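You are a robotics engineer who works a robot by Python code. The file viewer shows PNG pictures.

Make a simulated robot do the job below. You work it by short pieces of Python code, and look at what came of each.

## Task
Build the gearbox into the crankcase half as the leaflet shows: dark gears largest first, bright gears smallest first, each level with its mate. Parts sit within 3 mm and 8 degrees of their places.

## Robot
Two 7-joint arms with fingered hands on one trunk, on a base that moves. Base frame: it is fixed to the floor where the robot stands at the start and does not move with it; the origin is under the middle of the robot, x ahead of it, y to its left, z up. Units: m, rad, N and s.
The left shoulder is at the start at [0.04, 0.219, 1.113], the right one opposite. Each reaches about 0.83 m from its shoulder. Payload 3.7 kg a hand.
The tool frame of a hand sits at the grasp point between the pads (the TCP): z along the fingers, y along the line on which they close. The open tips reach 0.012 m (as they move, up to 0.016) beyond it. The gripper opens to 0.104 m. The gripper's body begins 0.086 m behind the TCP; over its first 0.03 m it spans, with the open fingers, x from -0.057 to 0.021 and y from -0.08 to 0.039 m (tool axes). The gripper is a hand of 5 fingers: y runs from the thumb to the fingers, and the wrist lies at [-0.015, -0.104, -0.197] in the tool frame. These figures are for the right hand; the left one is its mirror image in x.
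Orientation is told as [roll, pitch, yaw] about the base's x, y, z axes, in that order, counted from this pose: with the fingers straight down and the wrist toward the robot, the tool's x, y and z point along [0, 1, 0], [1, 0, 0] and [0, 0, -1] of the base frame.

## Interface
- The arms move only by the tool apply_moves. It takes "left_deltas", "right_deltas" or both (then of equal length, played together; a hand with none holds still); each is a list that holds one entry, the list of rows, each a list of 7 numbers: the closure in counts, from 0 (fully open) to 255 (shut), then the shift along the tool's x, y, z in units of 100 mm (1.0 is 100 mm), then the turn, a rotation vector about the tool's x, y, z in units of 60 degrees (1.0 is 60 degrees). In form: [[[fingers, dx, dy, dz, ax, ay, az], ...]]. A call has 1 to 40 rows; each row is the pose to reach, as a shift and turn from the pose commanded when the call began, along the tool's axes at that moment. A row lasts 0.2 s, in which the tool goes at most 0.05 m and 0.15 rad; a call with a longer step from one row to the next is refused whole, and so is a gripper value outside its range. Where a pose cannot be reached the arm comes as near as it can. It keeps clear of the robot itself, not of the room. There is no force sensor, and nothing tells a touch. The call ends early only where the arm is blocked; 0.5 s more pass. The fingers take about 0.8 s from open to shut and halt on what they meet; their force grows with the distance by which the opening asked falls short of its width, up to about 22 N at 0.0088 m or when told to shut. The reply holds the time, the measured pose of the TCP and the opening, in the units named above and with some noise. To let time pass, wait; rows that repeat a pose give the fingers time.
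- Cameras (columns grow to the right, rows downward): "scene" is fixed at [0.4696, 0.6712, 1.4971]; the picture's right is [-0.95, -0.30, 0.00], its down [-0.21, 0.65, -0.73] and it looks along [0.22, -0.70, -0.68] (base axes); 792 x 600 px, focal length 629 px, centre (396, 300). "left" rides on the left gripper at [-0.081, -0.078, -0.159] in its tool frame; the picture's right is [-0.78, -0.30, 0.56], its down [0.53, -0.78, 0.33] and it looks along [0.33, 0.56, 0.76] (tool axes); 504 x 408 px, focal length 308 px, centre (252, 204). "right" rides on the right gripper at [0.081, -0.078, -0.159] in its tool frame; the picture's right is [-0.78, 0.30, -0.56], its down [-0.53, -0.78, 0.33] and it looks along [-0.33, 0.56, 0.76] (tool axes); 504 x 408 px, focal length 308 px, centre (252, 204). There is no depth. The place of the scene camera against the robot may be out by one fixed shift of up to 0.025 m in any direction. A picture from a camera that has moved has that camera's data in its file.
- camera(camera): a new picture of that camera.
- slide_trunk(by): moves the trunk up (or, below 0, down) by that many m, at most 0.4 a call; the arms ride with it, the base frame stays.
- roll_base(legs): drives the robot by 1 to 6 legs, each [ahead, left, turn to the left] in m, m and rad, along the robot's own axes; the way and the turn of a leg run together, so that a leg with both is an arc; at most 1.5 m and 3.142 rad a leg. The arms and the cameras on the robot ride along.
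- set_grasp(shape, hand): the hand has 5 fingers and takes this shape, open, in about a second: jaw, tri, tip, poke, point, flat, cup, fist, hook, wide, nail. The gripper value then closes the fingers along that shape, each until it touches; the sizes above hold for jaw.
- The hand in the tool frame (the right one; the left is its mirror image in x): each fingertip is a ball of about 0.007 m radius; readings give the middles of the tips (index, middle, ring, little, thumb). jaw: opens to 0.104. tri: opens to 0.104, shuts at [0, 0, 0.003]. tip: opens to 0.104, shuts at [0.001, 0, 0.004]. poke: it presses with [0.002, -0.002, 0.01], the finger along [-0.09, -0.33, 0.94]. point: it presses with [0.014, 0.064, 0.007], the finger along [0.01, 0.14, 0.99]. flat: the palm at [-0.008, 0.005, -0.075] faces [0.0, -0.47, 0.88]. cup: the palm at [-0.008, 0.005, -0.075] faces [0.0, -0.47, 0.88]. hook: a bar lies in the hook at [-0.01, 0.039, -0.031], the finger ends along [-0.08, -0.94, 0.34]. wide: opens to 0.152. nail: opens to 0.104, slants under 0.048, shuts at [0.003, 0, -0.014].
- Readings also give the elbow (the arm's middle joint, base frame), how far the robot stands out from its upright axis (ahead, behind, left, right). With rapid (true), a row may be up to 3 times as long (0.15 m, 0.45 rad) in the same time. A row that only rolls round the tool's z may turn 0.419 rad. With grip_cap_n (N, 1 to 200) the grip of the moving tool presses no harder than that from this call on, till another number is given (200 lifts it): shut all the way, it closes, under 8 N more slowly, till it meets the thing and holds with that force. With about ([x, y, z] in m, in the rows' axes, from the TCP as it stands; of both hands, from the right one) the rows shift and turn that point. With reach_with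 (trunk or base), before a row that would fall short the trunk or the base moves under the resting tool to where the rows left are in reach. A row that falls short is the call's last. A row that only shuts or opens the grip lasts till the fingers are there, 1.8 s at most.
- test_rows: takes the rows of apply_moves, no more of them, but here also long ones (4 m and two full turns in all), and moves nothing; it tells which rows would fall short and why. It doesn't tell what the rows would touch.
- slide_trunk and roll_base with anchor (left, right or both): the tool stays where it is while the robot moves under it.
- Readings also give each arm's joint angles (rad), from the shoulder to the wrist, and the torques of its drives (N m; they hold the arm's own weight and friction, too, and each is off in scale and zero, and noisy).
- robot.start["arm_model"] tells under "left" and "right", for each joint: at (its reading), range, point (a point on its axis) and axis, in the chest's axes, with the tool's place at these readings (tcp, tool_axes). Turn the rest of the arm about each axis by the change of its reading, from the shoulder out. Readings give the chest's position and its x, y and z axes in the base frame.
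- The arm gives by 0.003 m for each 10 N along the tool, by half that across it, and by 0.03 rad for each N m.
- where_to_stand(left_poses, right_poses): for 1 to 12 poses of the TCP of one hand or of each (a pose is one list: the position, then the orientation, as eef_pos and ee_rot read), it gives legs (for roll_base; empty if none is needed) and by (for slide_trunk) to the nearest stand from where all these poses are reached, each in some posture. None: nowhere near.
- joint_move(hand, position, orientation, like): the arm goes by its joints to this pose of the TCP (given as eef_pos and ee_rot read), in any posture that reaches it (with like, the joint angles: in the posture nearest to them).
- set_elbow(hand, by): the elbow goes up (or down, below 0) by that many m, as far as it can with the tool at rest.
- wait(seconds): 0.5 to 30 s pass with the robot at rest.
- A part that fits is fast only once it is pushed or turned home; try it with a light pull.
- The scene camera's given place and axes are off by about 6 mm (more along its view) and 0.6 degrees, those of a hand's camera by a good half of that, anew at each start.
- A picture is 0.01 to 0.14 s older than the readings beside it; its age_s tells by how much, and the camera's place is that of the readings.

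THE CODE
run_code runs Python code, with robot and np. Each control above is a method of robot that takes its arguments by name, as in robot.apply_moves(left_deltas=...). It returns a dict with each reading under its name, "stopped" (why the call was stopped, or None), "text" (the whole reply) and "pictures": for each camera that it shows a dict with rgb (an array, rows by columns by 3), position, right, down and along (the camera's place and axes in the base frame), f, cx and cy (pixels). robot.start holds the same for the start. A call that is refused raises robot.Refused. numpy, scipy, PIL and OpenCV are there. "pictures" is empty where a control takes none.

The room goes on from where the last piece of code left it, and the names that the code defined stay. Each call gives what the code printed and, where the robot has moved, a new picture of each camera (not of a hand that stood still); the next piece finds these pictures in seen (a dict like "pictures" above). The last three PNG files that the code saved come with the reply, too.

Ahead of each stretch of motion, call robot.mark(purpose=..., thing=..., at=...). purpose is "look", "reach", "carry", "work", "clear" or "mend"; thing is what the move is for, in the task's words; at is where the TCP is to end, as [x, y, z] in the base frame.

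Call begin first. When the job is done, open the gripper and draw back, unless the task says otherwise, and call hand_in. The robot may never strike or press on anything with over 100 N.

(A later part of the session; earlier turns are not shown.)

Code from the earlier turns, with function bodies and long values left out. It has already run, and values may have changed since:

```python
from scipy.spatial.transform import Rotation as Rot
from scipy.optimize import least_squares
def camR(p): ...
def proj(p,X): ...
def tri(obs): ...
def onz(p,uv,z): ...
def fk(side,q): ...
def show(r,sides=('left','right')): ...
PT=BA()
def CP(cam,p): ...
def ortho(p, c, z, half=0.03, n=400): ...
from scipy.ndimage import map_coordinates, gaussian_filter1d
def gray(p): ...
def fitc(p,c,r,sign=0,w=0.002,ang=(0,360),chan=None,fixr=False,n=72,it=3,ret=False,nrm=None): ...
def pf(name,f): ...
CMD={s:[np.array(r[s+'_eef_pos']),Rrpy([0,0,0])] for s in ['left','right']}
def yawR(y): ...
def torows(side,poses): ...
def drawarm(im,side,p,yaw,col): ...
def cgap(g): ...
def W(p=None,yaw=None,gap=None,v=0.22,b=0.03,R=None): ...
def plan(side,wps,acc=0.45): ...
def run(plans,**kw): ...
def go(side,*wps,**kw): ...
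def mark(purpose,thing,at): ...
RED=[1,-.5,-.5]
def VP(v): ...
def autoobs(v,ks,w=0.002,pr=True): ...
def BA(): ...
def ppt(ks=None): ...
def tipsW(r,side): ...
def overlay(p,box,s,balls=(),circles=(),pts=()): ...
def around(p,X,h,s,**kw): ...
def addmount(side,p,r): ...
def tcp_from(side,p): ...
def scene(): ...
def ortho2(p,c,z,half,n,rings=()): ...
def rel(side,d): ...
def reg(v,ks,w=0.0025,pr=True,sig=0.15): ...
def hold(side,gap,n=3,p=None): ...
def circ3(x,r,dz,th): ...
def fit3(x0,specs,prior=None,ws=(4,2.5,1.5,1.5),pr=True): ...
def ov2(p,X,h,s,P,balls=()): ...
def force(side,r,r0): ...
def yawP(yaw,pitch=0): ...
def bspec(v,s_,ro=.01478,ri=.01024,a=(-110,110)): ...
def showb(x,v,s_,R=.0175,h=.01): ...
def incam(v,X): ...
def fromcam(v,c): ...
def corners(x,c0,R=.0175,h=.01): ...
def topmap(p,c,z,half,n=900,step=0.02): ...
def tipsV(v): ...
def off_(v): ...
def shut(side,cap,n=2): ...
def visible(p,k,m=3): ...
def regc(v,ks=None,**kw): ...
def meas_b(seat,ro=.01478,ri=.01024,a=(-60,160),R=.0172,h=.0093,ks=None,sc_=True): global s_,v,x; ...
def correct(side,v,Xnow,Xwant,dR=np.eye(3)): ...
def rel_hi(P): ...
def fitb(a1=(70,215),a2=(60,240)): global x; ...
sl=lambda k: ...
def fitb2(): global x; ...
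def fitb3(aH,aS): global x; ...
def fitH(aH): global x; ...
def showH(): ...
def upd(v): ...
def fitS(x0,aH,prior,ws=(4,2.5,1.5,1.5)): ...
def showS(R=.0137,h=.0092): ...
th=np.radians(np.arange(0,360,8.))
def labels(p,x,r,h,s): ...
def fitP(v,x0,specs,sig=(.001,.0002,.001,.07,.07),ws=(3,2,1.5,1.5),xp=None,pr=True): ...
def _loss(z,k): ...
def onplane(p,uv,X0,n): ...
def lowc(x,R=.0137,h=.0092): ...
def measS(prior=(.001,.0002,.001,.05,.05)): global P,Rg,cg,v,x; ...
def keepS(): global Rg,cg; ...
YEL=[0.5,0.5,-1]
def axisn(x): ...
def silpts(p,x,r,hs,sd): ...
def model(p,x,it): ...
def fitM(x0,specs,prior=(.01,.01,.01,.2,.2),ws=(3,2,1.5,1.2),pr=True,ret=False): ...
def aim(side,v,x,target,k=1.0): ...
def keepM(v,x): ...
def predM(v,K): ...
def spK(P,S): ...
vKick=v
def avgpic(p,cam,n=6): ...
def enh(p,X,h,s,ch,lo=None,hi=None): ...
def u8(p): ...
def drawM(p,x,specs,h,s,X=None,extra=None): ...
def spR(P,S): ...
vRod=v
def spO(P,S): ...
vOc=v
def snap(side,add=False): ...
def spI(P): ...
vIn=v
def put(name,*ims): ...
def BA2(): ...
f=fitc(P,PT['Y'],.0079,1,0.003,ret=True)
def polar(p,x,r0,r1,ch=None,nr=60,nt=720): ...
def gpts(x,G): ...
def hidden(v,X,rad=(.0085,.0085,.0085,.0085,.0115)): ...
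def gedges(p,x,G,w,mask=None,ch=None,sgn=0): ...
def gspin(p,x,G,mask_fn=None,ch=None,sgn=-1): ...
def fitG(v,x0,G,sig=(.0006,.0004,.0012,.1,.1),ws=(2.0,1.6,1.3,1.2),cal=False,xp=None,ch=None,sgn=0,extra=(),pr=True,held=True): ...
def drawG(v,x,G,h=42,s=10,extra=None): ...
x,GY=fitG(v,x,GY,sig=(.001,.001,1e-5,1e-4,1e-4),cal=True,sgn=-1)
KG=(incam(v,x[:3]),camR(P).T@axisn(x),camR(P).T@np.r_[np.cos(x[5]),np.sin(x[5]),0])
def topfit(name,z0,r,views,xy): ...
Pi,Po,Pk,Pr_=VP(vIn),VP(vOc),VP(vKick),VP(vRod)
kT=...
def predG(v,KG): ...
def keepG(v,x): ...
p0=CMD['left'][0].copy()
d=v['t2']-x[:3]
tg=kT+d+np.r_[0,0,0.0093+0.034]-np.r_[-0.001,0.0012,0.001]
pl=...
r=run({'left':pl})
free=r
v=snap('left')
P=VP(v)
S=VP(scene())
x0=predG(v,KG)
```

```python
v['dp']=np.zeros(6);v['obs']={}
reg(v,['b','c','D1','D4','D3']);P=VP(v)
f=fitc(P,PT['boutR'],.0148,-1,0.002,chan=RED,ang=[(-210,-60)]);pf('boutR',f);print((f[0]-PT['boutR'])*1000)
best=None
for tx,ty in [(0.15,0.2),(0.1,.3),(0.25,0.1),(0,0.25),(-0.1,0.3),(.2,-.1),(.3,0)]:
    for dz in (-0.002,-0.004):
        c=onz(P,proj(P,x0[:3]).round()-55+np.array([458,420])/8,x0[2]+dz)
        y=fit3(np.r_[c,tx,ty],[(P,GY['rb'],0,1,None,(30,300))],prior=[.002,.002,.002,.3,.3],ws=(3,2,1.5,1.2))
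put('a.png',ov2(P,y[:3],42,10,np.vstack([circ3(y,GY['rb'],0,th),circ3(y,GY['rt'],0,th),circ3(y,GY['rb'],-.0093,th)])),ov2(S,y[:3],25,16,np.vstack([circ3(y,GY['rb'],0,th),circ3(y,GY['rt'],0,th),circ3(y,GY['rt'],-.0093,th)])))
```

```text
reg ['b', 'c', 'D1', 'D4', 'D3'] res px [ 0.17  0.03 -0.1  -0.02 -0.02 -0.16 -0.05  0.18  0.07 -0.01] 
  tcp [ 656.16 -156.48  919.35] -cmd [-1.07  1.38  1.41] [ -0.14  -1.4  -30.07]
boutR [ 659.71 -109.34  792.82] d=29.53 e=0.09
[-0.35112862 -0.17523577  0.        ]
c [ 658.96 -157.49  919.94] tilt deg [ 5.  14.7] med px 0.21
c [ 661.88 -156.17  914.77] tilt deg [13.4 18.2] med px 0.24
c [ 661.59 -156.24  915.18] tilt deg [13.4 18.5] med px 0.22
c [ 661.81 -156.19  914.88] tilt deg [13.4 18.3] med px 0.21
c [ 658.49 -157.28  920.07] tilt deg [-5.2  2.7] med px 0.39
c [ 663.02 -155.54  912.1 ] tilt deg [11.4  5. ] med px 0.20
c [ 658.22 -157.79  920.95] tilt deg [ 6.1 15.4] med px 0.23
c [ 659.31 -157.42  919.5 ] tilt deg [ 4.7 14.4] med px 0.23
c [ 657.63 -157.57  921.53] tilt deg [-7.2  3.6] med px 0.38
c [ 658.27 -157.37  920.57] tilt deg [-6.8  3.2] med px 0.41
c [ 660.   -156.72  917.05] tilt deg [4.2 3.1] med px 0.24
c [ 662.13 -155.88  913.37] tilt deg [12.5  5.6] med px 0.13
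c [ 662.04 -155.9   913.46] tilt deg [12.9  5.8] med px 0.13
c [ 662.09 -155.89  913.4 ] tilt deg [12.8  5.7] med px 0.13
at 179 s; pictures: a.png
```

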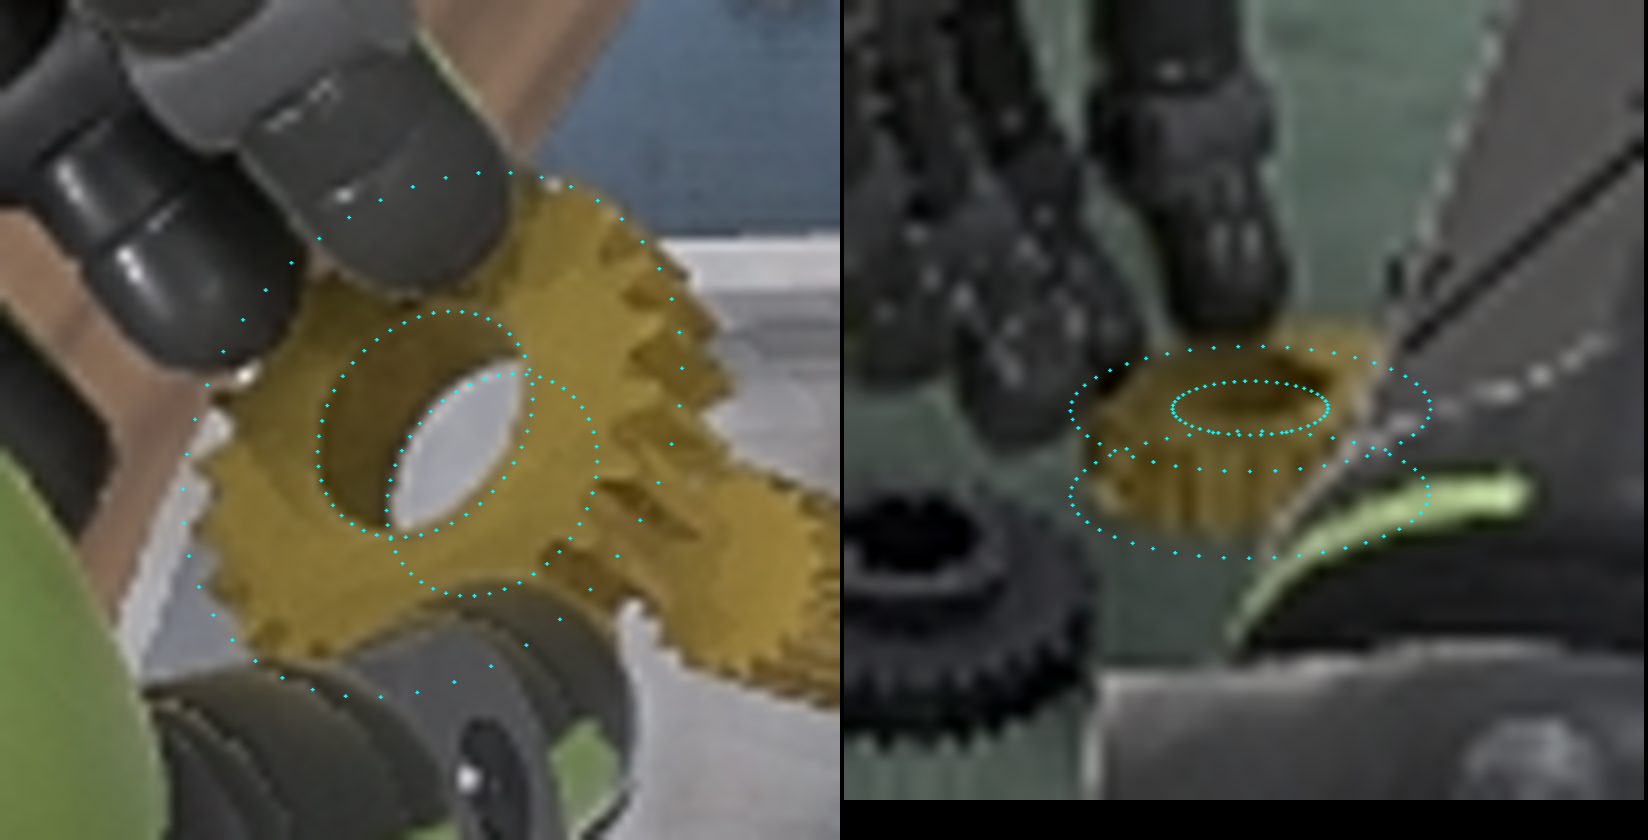

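```python
v['p']=avgpic(v['p'],'left',4);P=VP(v);Sa=avgpic(S,'scene',4)
def gscore(v,x,G,ch=None):
    p=VP(v);X,n,tg,kind,A=gpts(x,G);m=~hidden(v,X);im=gray(p) if ch is None else p['rgb'].astype(np.float32)@np.array(ch,np.float32)
    U=proj(p,X);N=proj(p,X+n*1e-4)-U;N/=np.linalg.norm(N,axis=1)[:,None]
    I=lambda Q:map_coordinates(im,[Q[:,1]-.5,Q[:,0]-.5],order=1,mode='nearest')
    return np.minimum(np.abs(I(U+.8*N)-I(U-.8*N)),25)[m].mean()
uvc=proj(P,y[:3]);out=[]
for z in (.913,.915,.917):
  for tx in (8,13,18):
    for ty in (3,9,15):
        x=np.r_[onz(P,uvc,z),np.radians([tx,ty]),0]
        for sp_ in np.arange(4)/4*2*np.pi/23:
            x[5]=sp_
            try: xx=fitG(v,x,GY,sig=(.005,.005,.005,.3,.3),ws=(2,1.5,1.2),pr=False);out.append((gscore(v,xx,GY),xx))
            except Exception as e: pass
out.sort(key=lambda a:-a[0])
for s,xx in out[:8]: print(round(s,2),(xx[:3]*1000).round(2),np.degrees(xx[3:]).round(1))
x=out[0][1]
put('a.png',drawG(v,x,GY,42,10,extra=circ3(x,GY['rb'],-.0093,th)),ov2(u8(Sa),x[:3],25,16,np.vstack([circ3(x,GY['rb'],0,th),circ3(x,GY['rt'],0,th),circ3(x,GY['rt'],-.0093,th)])))
```

```text
20.52 [ 661.14 -156.5   915.8 ] [ 9.2 10.5 -4.3]
20.31 [ 662.33 -156.16  914.07] [10.  10.  11.5]
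20.3 [ 662.7  -156.07  913.59] [10.6 10.2 11.6]
20.29 [ 662.58 -156.11  913.76] [10.1 10.  11.6]
20.29 [ 661.56 -156.38  915.18] [ 9.3 10.2 11.5]
20.28 [ 662.36 -156.15  914.04] [ 9.9  9.8 -4. ]
20.26 [ 662.36 -156.16  914.06] [ 9.8  9.9 11.7]
20.26 [ 661.33 -156.46  915.53] [ 9.  10.2 -4.2]
at 179 s; pictures: a.png
```

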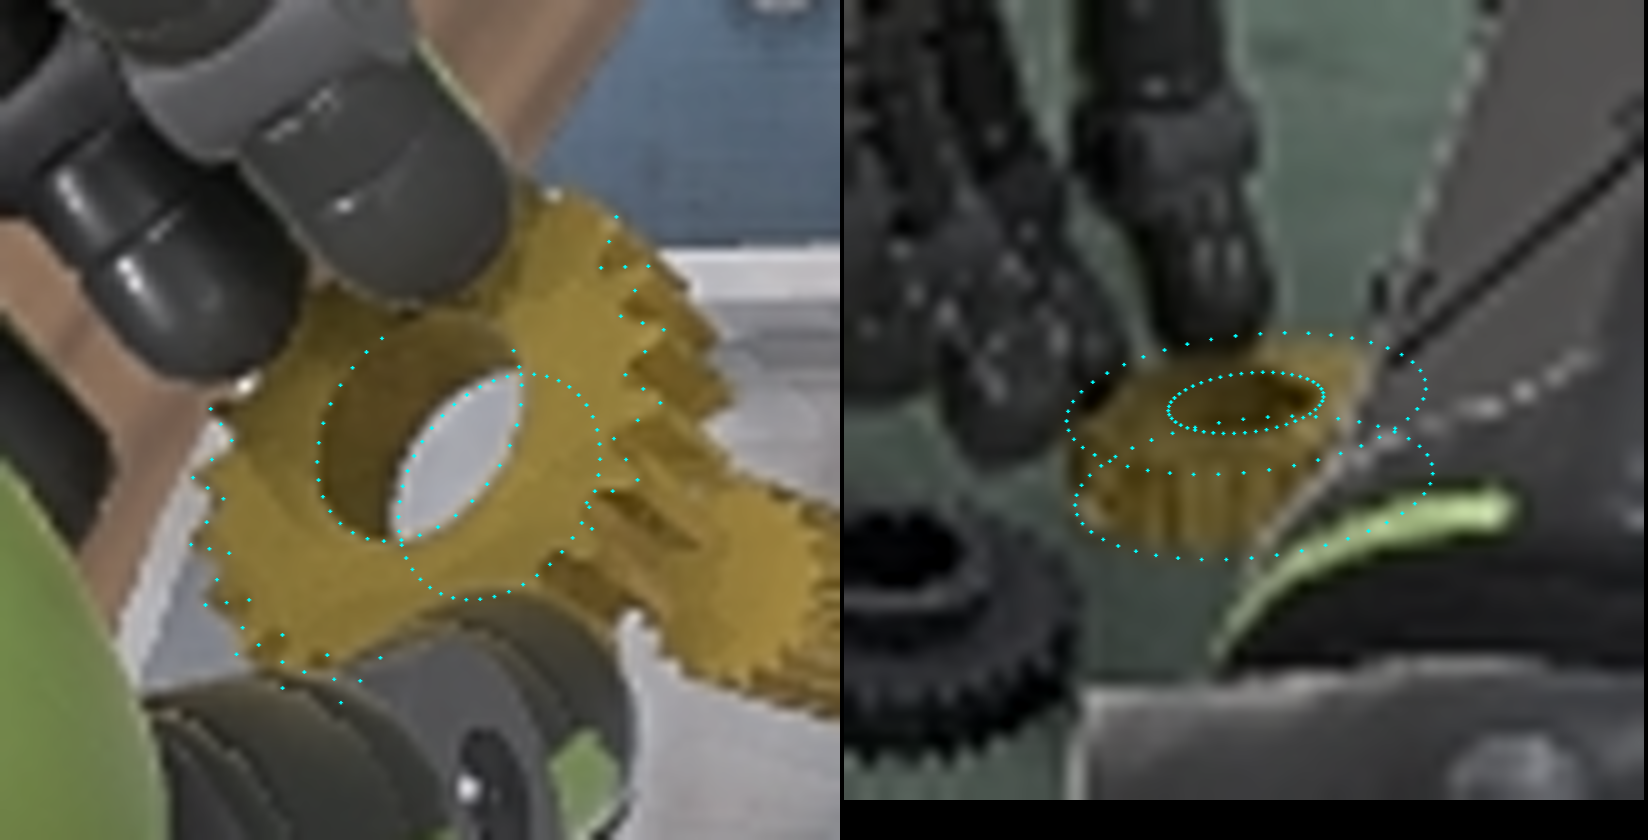

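```python
dirL=(x[:3]-P['position']);dirL/=np.linalg.norm(dirL)
def edgeres(p,x,it,sg,ch,w=1.5):
    im=gray(p) if ch is None else p['rgb'].astype(np.float32)@np.array(ch,np.float32)
    X,X2,X3=model(p,x,it);U=proj(p,X);T=proj(p,X2)-U;N=np.stack([T[:,1],-T[:,0]],-1);N/=np.linalg.norm(N,axis=1)[:,None];N*=np.sign(((proj(p,X3)-U)*N).sum(1))[:,None]
    t=np.linspace(-w,w,61);Q=U[:,None]+N[:,None]*t[None,:,None]-0.5
    I=map_coordinates(im,[Q[...,1],Q[...,0]],order=3,mode='nearest');G=gaussian_filter1d(I,3,axis=1,order=1,mode='nearest')*sg
    return np.round(t[G.argmax(1)],1)
for dd in (-1,0,1):
    xx=x.copy();xx[:3]+=dirL*dd/1000
    print(dd,'bore',edgeres(Sa,xx[:5],('a',.0079,0,-180,170),1,None)[::3],'\n   bottom',edgeres(Sa,xx[:5],('a',.018,-.0093,-80,10),-1,YEL),'far',edgeres(Sa,xx[:5],('a',.018,0,130,170),-1,YEL))
f=fitc(P,kT,.0073,-1,0.0015,ang=[(120,290)],fixr=True);pf('kick top',f);print((f[0]-kT)*1000)
sp=[(P,('s',.0075,.008,.06,1),-1,YEL),(P,('s',.0075,.008,.06,-1),-1,YEL)]
print(edgeres(P,np.r_[PT['kick'][:2]+[-.0002,-.0003],.7936,0,0],sp[0][1],-1,YEL)[::4],edgeres(P,np.r_[PT['kick'][:2]+[-.0002,-.0003],.7936,0,0],sp[1][1],-1,YEL)[::4])
put('a.png',around(u8(Sa),x[:3],16,24),ov2(u8(Sa),x[:3],16,24,np.vstack([circ3(x,GY['rb'],0,th),circ3(x,.018,0,th),circ3(x,.018,-.0093,th)])),around(u8(P),kT,20,18,circles=[(kT,.0073)]))
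```

```text
-1 bore [-0.2 -0.8 -1.4  1.3  0.6  1.1  0.5  0.4  0.4  0.1 -0.2 -0.2 -0.8 -0.9
 -0.8] 
   bottom [ 0.5  0.4  0.4  0.2  0.1  0.1  0.  -0.1 -0.  -0.3 -0.8 -1.2] far [-1.  -0.8 -0.8 -0.9 -0.8 -0.8]
0 bore [ 0.1 -0.5 -1.4 -1.4  0.2  0.6  0.1 -0.   0.1 -0.1 -0.2 -0.3 -0.2 -0.4
 -0.1] 
   bottom [-0.  -0.1 -0.2 -0.3 -0.4 -0.4 -0.4 -0.6 -0.4 -0.6 -1.  -1.2] far [-0.4 -0.3 -0.3 -0.4 -0.4 -0.3]
1 bore [ 0.3 -1.4 -1.3 -1.2 -0.2  0.  -0.4 -0.4 -0.3 -0.1 -0.3 -0.3  0.3  0.1
  0.6] 
   bottom [-0.6 -0.6 -0.8 -0.8 -0.9 -0.9 -0.9 -1.  -1.  -1.  -1.1 -1.2] far [0.1 0.2 0.1 0.  0.1 0.2]
kick top [ 658.88 -154.44  875.42] d=14.60 e=0.32
[0.09913989 0.22970023 0.        ]
[ 1.3  0.  -0.2 -0.2 -0.2 -0.3 -0.1 -0.3 -0.2] [1.3 0.7 0.  0.  0.1 0.2 0.1 0.2 0.3]
at 179 s; pictures: none, as the robot has not moved
```

```python
x[:3]+=dirL*0.0002;KG=keepG(v,x);kT=np.r_[.65885,-.1545,.8754]
bc=x[:3]-0.0093*axisn(x);tgt=kT+np.r_[0,0,0.001]
rows=[]
for s,sr in [(.4,.45),(.85,.92),(1,1)]:
    p,R=correct('left',v,bc,bc+(tgt-bc)*s,Rot.from_rotvec(-sr*np.r_[x[3],x[4],0]).as_matrix());rows.append((p,R,255))
t=robot.test_rows(left_deltas=[torows('left',rows)]);print(t['text'][:200]);assert 'every row is in reach' in t['text']
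r=run({'left':rows});print('F',force('left',r,free).round(1))
v=snap('left');v['p']=avgpic(v['p'],'left',4);regc(v,['b','c','D1','D4','D3','dnear']);P=VP(v);Sa=avgpic(VP(scene()),'scene',4)
x0=predG(v,KG);print('pred',(x0[:3]-kT)*1000,np.degrees(x0[3:]))
put('a.png',drawG(v,x0,GY,55,8,extra=circ3(np.r_[kT,0,0],.0074,0,th)),around(u8(Sa),kT+[0,0,.01],35,12))
```

```text
every row is in reach
left fingertips at the last pose, as now bent (base frame): [[0.664, -0.167, 0.888], [0.676, -0.154, 0.887], [0.677, -0.136, 0.89], [0.685, -0.122, 0.901], [0.639, -0.146, 0.88]]
left t 180.0 rows 3 pos [ 652.8 -154.5  886.8] err [-1.4  0.9 -0.2] rot [ -2.8 -15.4 -29.7] gap 0.0187 q [ 1.12  0.28 -1.34  2.    0.42 -1.35  1.1 ]
   tips [[-6.0, 14.4, 3.7], [10.9, 19.6, 4.9], [27.6, 12.3, -0.8], [42.7, 15.0, -12.6], [0.4, -18.1, 3.8]]
F [ 0.9  0.4 -0.4]
left tcp(cam) [ 654.06 -155.05  886.47] -cmd [-0.17  0.31 -0.5 ] rot [ -2.77 -15.21 -29.69]
reg ['b', 'D1', 'D4', 'D3'] res px [-0.04  0.05  0.04 -0.07 -0.09  0.09  0.1  -0.08] 
  tcp [ 653.6  -155.55  886.74] -cmd [-0.63 -0.18 -0.23] [ -2.88 -15.21 -29.66]
pred [ 0.420379   -1.55293617  8.65972699] [ 0.01385086 -0.12837366 -4.29274343]
at 180 s; pictures: scene, left, a.png
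```

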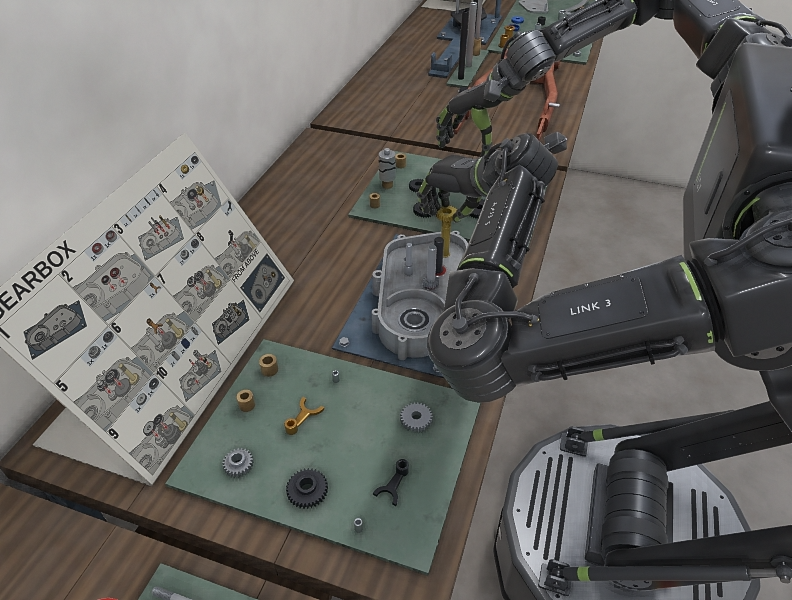

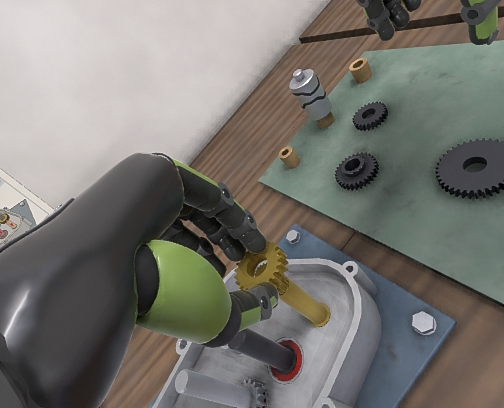

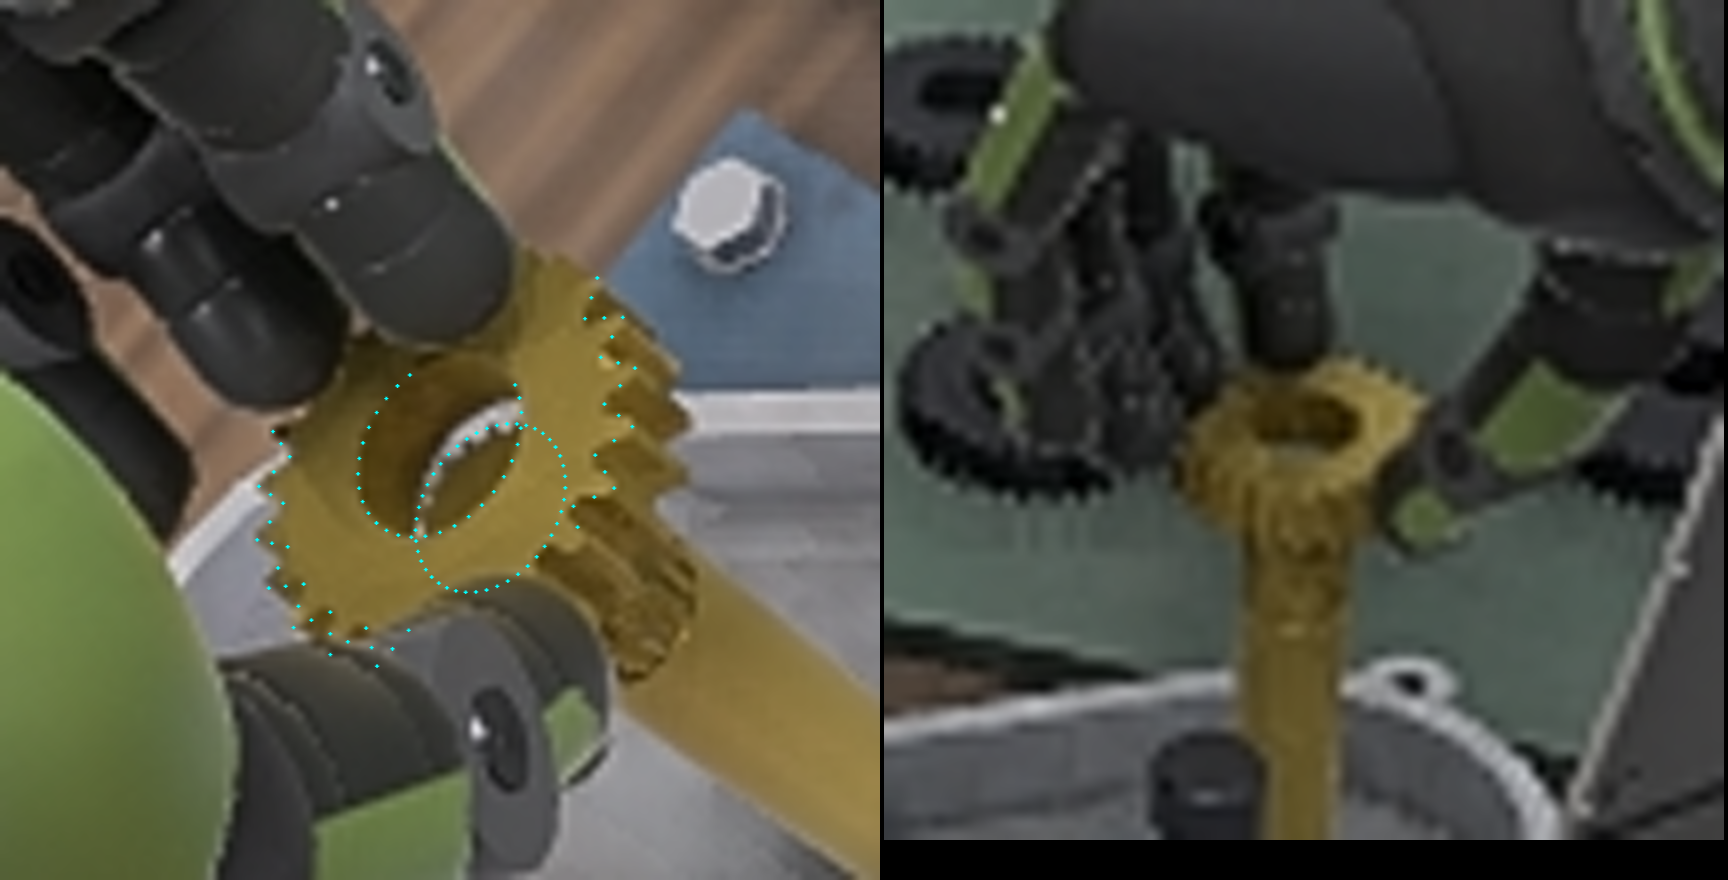

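```python
x=fitG(v,x0,GY,sig=(.002,.002,.002,.1,.1))
dirL=(x[:3]-P['position']);dirL/=np.linalg.norm(dirL)
for dd in (-2,-1,0,1):
    xx=x.copy();xx[:3]+=dirL*dd/1000
    print(dd,'bore',edgeres(Sa,xx[:5],('a',.0079,0,-180,170),1,None)[::3],'\n   left',edgeres(Sa,xx[:5],('a',.018,-.0093,-90,-40),-1,YEL),'far',edgeres(Sa,xx[:5],('a',.018,0,100,170),-1,YEL))
xs=np.r_[kT[:2],.7936,0,0]
sp=[(P,('s',.0075,.008,.058,1),-1,YEL),(P,('s',.0075,.008,.058,-1),-1,YEL),(Sa,('s',.0075,.03,.07,1),-1,YEL),(Sa,('s',.0075,.03,.07,-1),-1,YEL)]
xs=fitM(xs,sp,prior=(.0005,.0005,.00001,.05,.05));print('shaft top',(xs[:3]+axisn(xs)*.0818)*1000)
print('top far edge',edgeres(P,np.r_[kT,0,0],('a',.0074,0,140,220),1,None))
put('a.png',drawG(v,x,GY,30,14,extra=np.vstack([circ3(np.r_[kT,0,0],.0074,0,th),circ3(x,GY['rb'],-.0093,th)])),ov2(u8(Sa),x[:3],20,21,np.vstack([circ3(x,GY['rb'],0,th),circ3(x,.018,0,th),circ3(x,.018,-.0093,th)])))
```

```text
c [ 659.5  -156.1   883.88] tilt [ 0.6 -0.1] spin -4.3 moved in tool [0.09 0.17 0.23] res ['0.00/0.10/13', '-0.01/0.15/12', '0.03/0.12/24', '-0.00/0.12/25']
-2 bore [-0.4 -0.8  0.6  0.4  1.   0.8 -0.  -0.4  0.2 -0.1 -0.4 -0.8 -0.8 -0.8
 -0.6] 
   left [0.1 0.2 0.2 0.3 0.1 0.1 0.2] far [-1.2 -1.2 -1.1 -1.1 -1.1 -1.1 -1.1 -1.1 -1. ]
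-1 bore [ 0.1 -0.9  0.5  0.2  0.5  0.3 -0.1 -0.7 -0.6 -0.1 -0.2 -0.3 -0.2 -0.4
 -0.2] 
   left [-0.3 -0.3 -0.2 -0.2 -0.4 -0.4 -0.3] far [-1.2 -1.  -0.6 -0.6 -0.7 -0.8 -0.8 -0.8 -0.6]
0 bore [ 0.3 -1.2  0.2  0.2 -0.2 -0.2 -0.3 -1.  -1.1 -0.1 -0.2  0.1  0.2  0.1
  0.2] 
   left [-0.7 -0.8 -0.8 -0.7 -0.8 -0.9 -0.8] far [-1.1 -0.6 -0.1 -0.1 -0.2 -0.3 -0.3 -0.4 -0.3]
1 bore [ 0.4 -1.   0.1 -0.  -0.9 -0.8 -0.7 -1.2 -1.2 -0.2 -0.2  0.2  0.8  0.6
  0.6] 
   left [-1.  -1.1 -1.1 -1.1 -1.2 -1.2 -1.1] far [-1.  -0.1  0.4  0.4  0.2  0.2  0.1  0.   0.1]
c [ 658.87 -154.62  793.6 ] tilt deg [ 0.1 -0.1] res ['-0.00/33', '0.00/31', '0.02/26', '0.05/23']
shaft top [ 658.71520024 -154.71343867  875.39979941]
top far edge [-1.  -1.   0.  -1.  -0.1 -0.5 -1.  -1.2 -1.2 -1.  -1.2]
at 180 s; pictures: a.png
```

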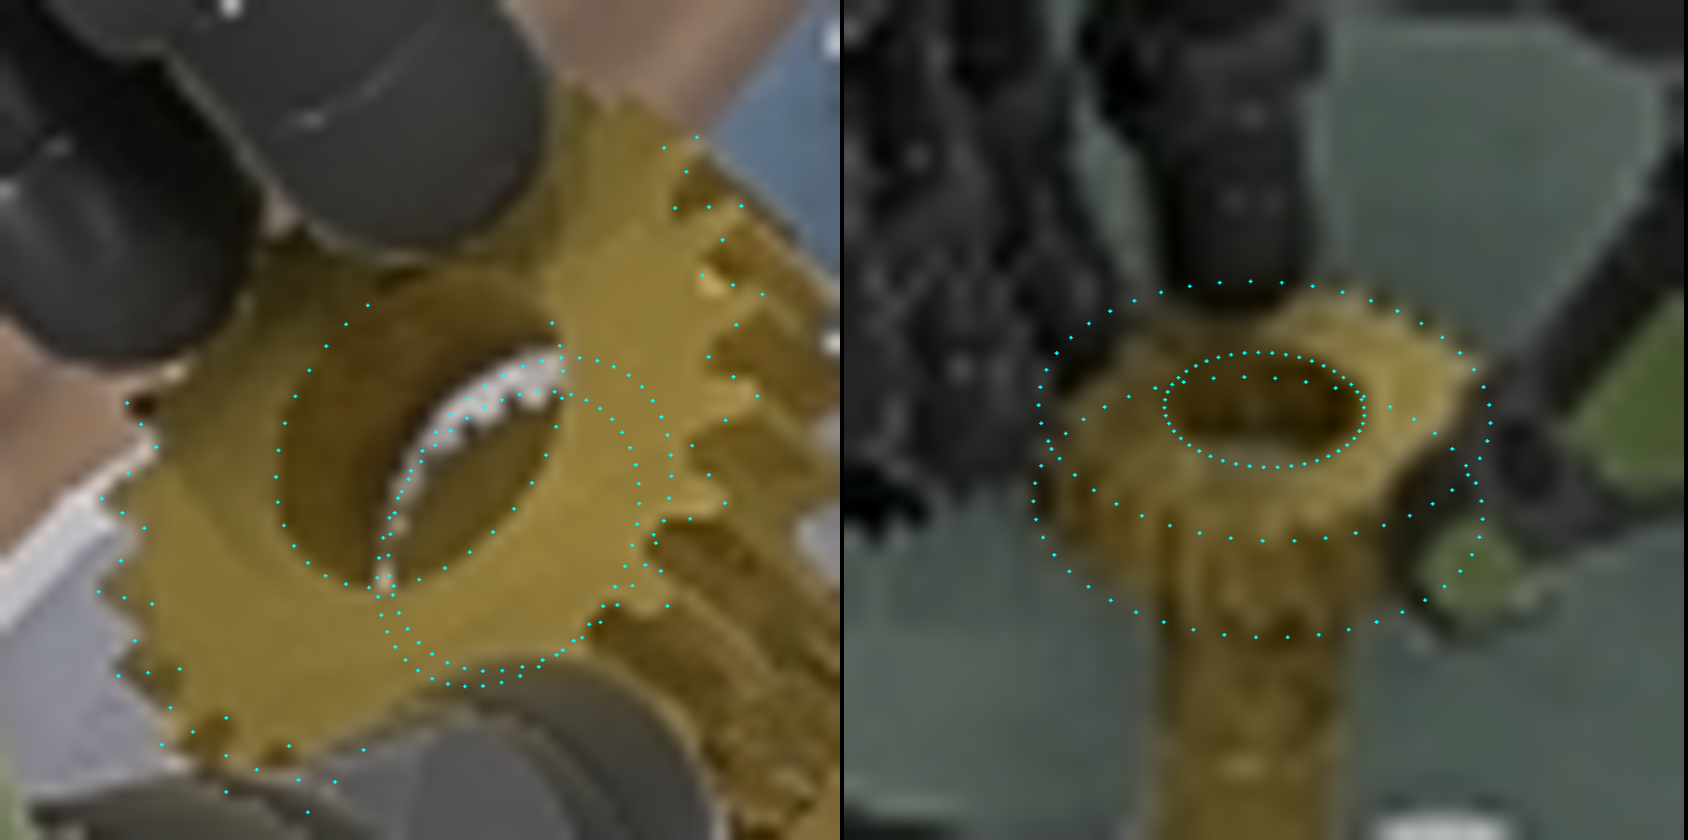

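```python
x[:3]-=dirL*0.0007;KG=keepG(v,x)
p,R=CMD['left'];p1=p+np.r_[-0.0002,0.0015,0.0002]
r=run({'left':[(p1,R,255)]*2})
v=snap('left');v['p']=avgpic(v['p'],'left',4);regc(v,['b','c','D1','D4','D3','dnear']);P=VP(v)
x0=predG(v,KG);print('pred',(x0[:3]-kT)*1000,np.degrees(x0[3:]))
x=fitG(v,x0,GY)
put('a.png',drawG(v,x,GY,30,14,extra=np.vstack([circ3(np.r_[kT,0,0],.0074,0,th)])),around(u8(P),kT,16,26))
```

```text
left t 180.5 rows 2 pos [ 652.4 -152.4  888.5] err [-1.6  1.5  1.3] rot [ -2.6 -15.2 -29.7] gap 0.0187 q [ 1.12  0.28 -1.34  2.01  0.42 -1.35  1.1 ]
   tips [[-6.0, 14.4, 3.7], [10.9, 19.6, 4.9], [27.6, 12.3, -0.8], [42.7, 15.0, -12.6], [0.4, -18.1, 3.8]]
left tcp(cam) [ 652.86 -152.4   888.06] -cmd [-1.17  1.46  0.89] rot [ -2.77 -15.21 -29.74]
reg ['b', 'D1', 'D4', 'D3'] res px [ 0.01 -0.03 -0.04 -0.12 -0.01  0.15  0.07  0.02] 
  tcp [ 653.24 -152.97  887.59] -cmd [-0.8   0.89  0.42] [ -2.85 -15.15 -29.6 ]
pred [-0.20520655  0.97941275  9.79625258] [ 0.66489351 -0.07380362 -4.22174786]
c [ 658.75 -153.52  885.1 ] tilt [ 0.3 -0. ] spin -4.3 moved in tool [0.05 0.06 0.11] res ['0.06/0.06/13', '0.15/0.21/12', '-0.01/0.18/24', '0.05/0.11/25']
at 181 s; pictures: scene, a.png
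```

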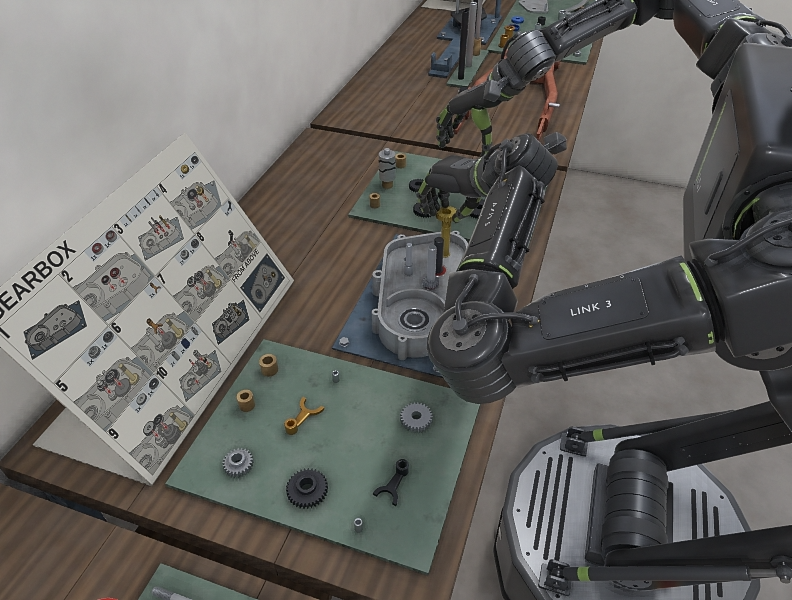

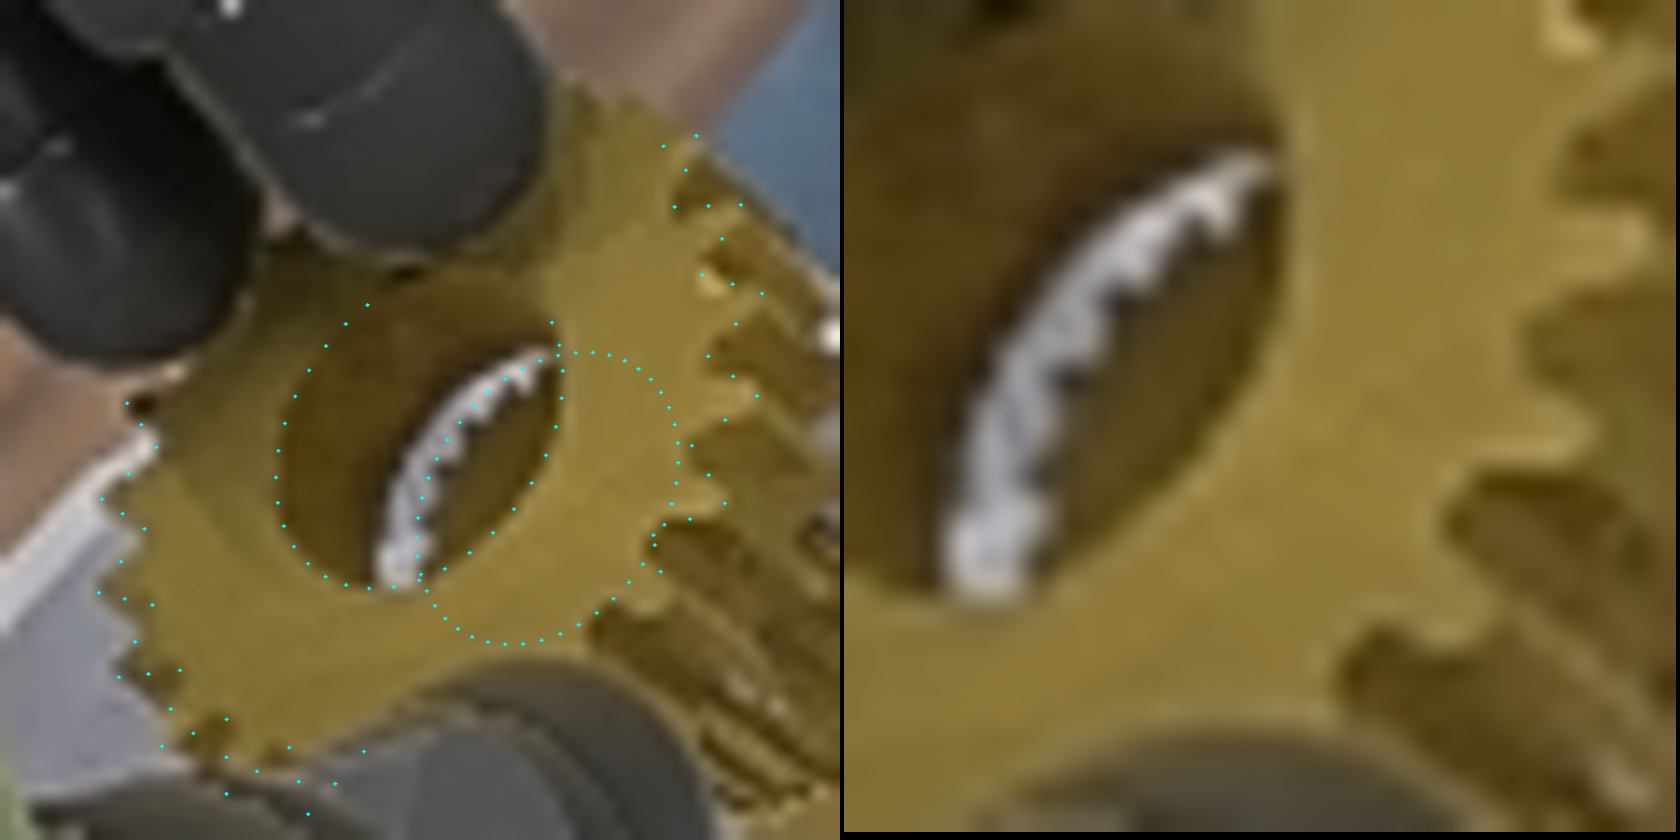

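```python
KG=keepG(v,x)
p,R=CMD['left'];p1=p+np.r_[0,-0.0009,0]
r=run({'left':[(p1,R,255),(p1-[0,0,.0008],R,255),(p1-[0,0,.0022],R,255)]});print('F',force('left',r,free).round(1))
v=snap('left');v['p']=avgpic(v['p'],'left',4);regc(v,['b','c','D1','D4','D3','dnear']);P=VP(v)
x0=predG(v,KG);print('pred',(x0[:3]-kT)*1000,np.degrees(x0[3:]))
x=fitG(v,x0,GY)
put('a.png',drawG(v,x,GY,30,14,extra=np.vstack([circ3(np.r_[kT,0,0],.0074,0,th)])),around(u8(P),kT,16,26))
```

```text
left t 181.4 rows 3 pos [ 653.8 -152.9  886. ] err [-0.2  1.9  1. ] rot [ -2.6 -15.2 -29.7] gap 0.0187 q [ 1.11  0.28 -1.34  2.    0.42 -1.35  1.1 ]
   tips [[-6.0, 14.4, 3.7], [10.9, 19.6, 4.9], [27.6, 12.3, -0.8], [42.7, 15.0, -12.6], [0.4, -18.1, 3.8]]
F [-1.1  1.6  1.2]
left tcp(cam) [ 652.75 -154.19  886.15] -cmd [-1.28  0.58  1.18] rot [ -2.84 -15.15 -29.65]
reg ['b', 'D1', 'D4', 'D3'] res px [-0.06  0.06 -0.1  -0.08  0.06  0.07  0.14 -0.05] 
  tcp [ 653.5  -153.79  886.05] -cmd [-0.54  0.97  1.08] [ -2.81 -15.13 -29.65]
pred [0.17222454 0.15788307 8.15011608] [ 0.36113504 -0.02156164 -4.32737666]
c [ 659.12 -154.35  883.56] tilt [0.2 0.3] spin -4.3 moved in tool [0.04 0.09 0.01] res ['0.03/0.12/12', '0.04/0.19/12', '0.06/0.11/22', '-0.00/0.07/25']
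at 181 s; pictures: scene, a.png
```

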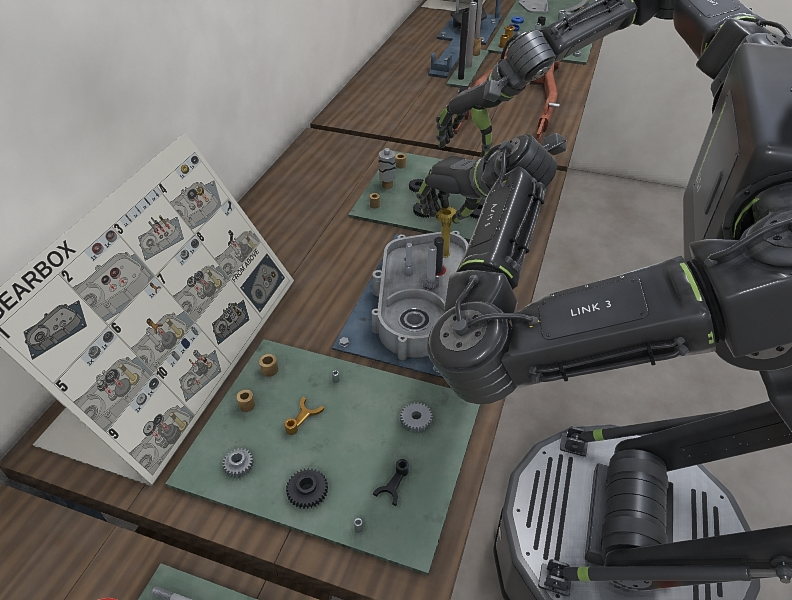

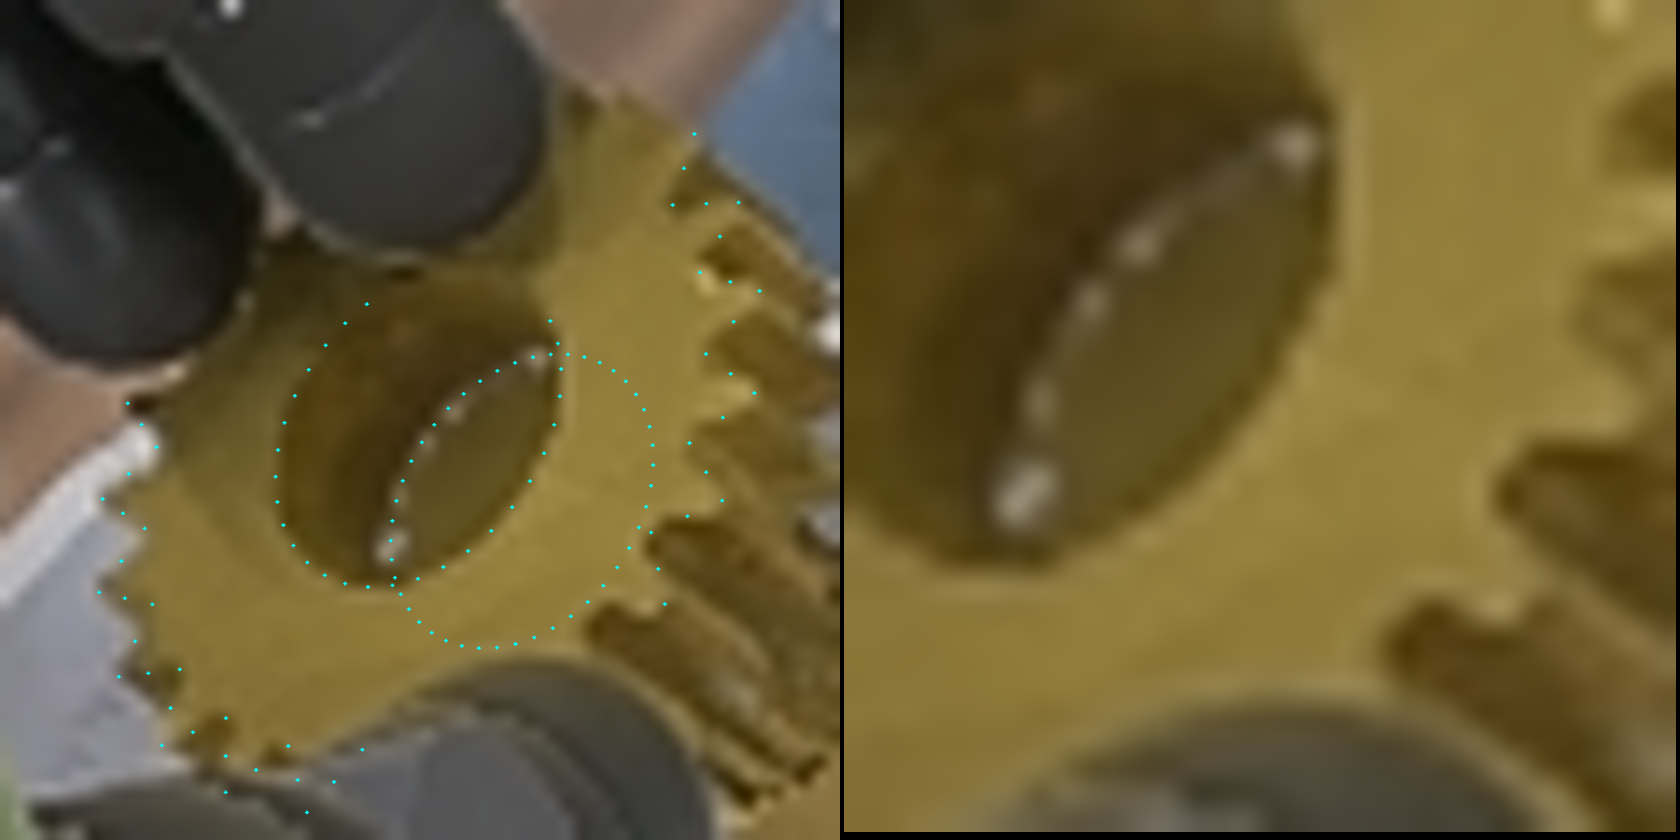

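```python
KG=keepG(v,x)
p,R=CMD['left']
r=run({'left':[(p-[0,0,d],R,255) for d in (.002,.005,.009,.013)]});print('F',force('left',r,free).round(1))
v=snap('left');v['p']=avgpic(v['p'],'left',2);regc(v,['b','c','D1','D4','D3','dnear']);P=VP(v);S=VP(scene())
x0=predG(v,KG);print('pred',(x0[:3]-kT)*1000,np.degrees(x0[3:]))
put('a.png',drawG(v,x0,GY,45,10,extra=np.vstack([circ3(np.r_[kT,0,0],.0074,0,th)])),around(S,kT-[0,0,.02],40,11))
```

```text
left t 182.6 rows 4 pos [ 651.4 -153.5  873.1] err [-2.6  1.3  1.1] rot [ -2.6 -15.2 -29.7] gap 0.0187 q [ 1.09  0.28 -1.36  2.    0.38 -1.33  1.1 ]
   tips [[-5.4, 16.5, 3.7], [10.9, 19.6, 4.9], [27.6, 12.3, -0.8], [42.7, 15.0, -12.6], [0.4, -18.1, 3.8]]
F [-0.1  1.1  1.7]
left tcp(cam) [ 652.24 -154.73  872.27] -cmd [-1.79  0.03  0.3 ] rot [ -2.68 -15.2  -29.61]
reg ['b', 'D1', 'D4', 'D3'] res px [-0.14  0.06  0.01 -0.14 -0.    0.09  0.13 -0.01] 
  tcp [ 652.65 -154.19  872.93] -cmd [-1.38  0.57  0.96] [ -2.7  -15.17 -29.61]
pred [-0.5595614  -0.25041906 -4.95755494] [ 0.30625645  0.23886549 -4.22166181]
at 183 s; pictures: scene, left, a.png
```

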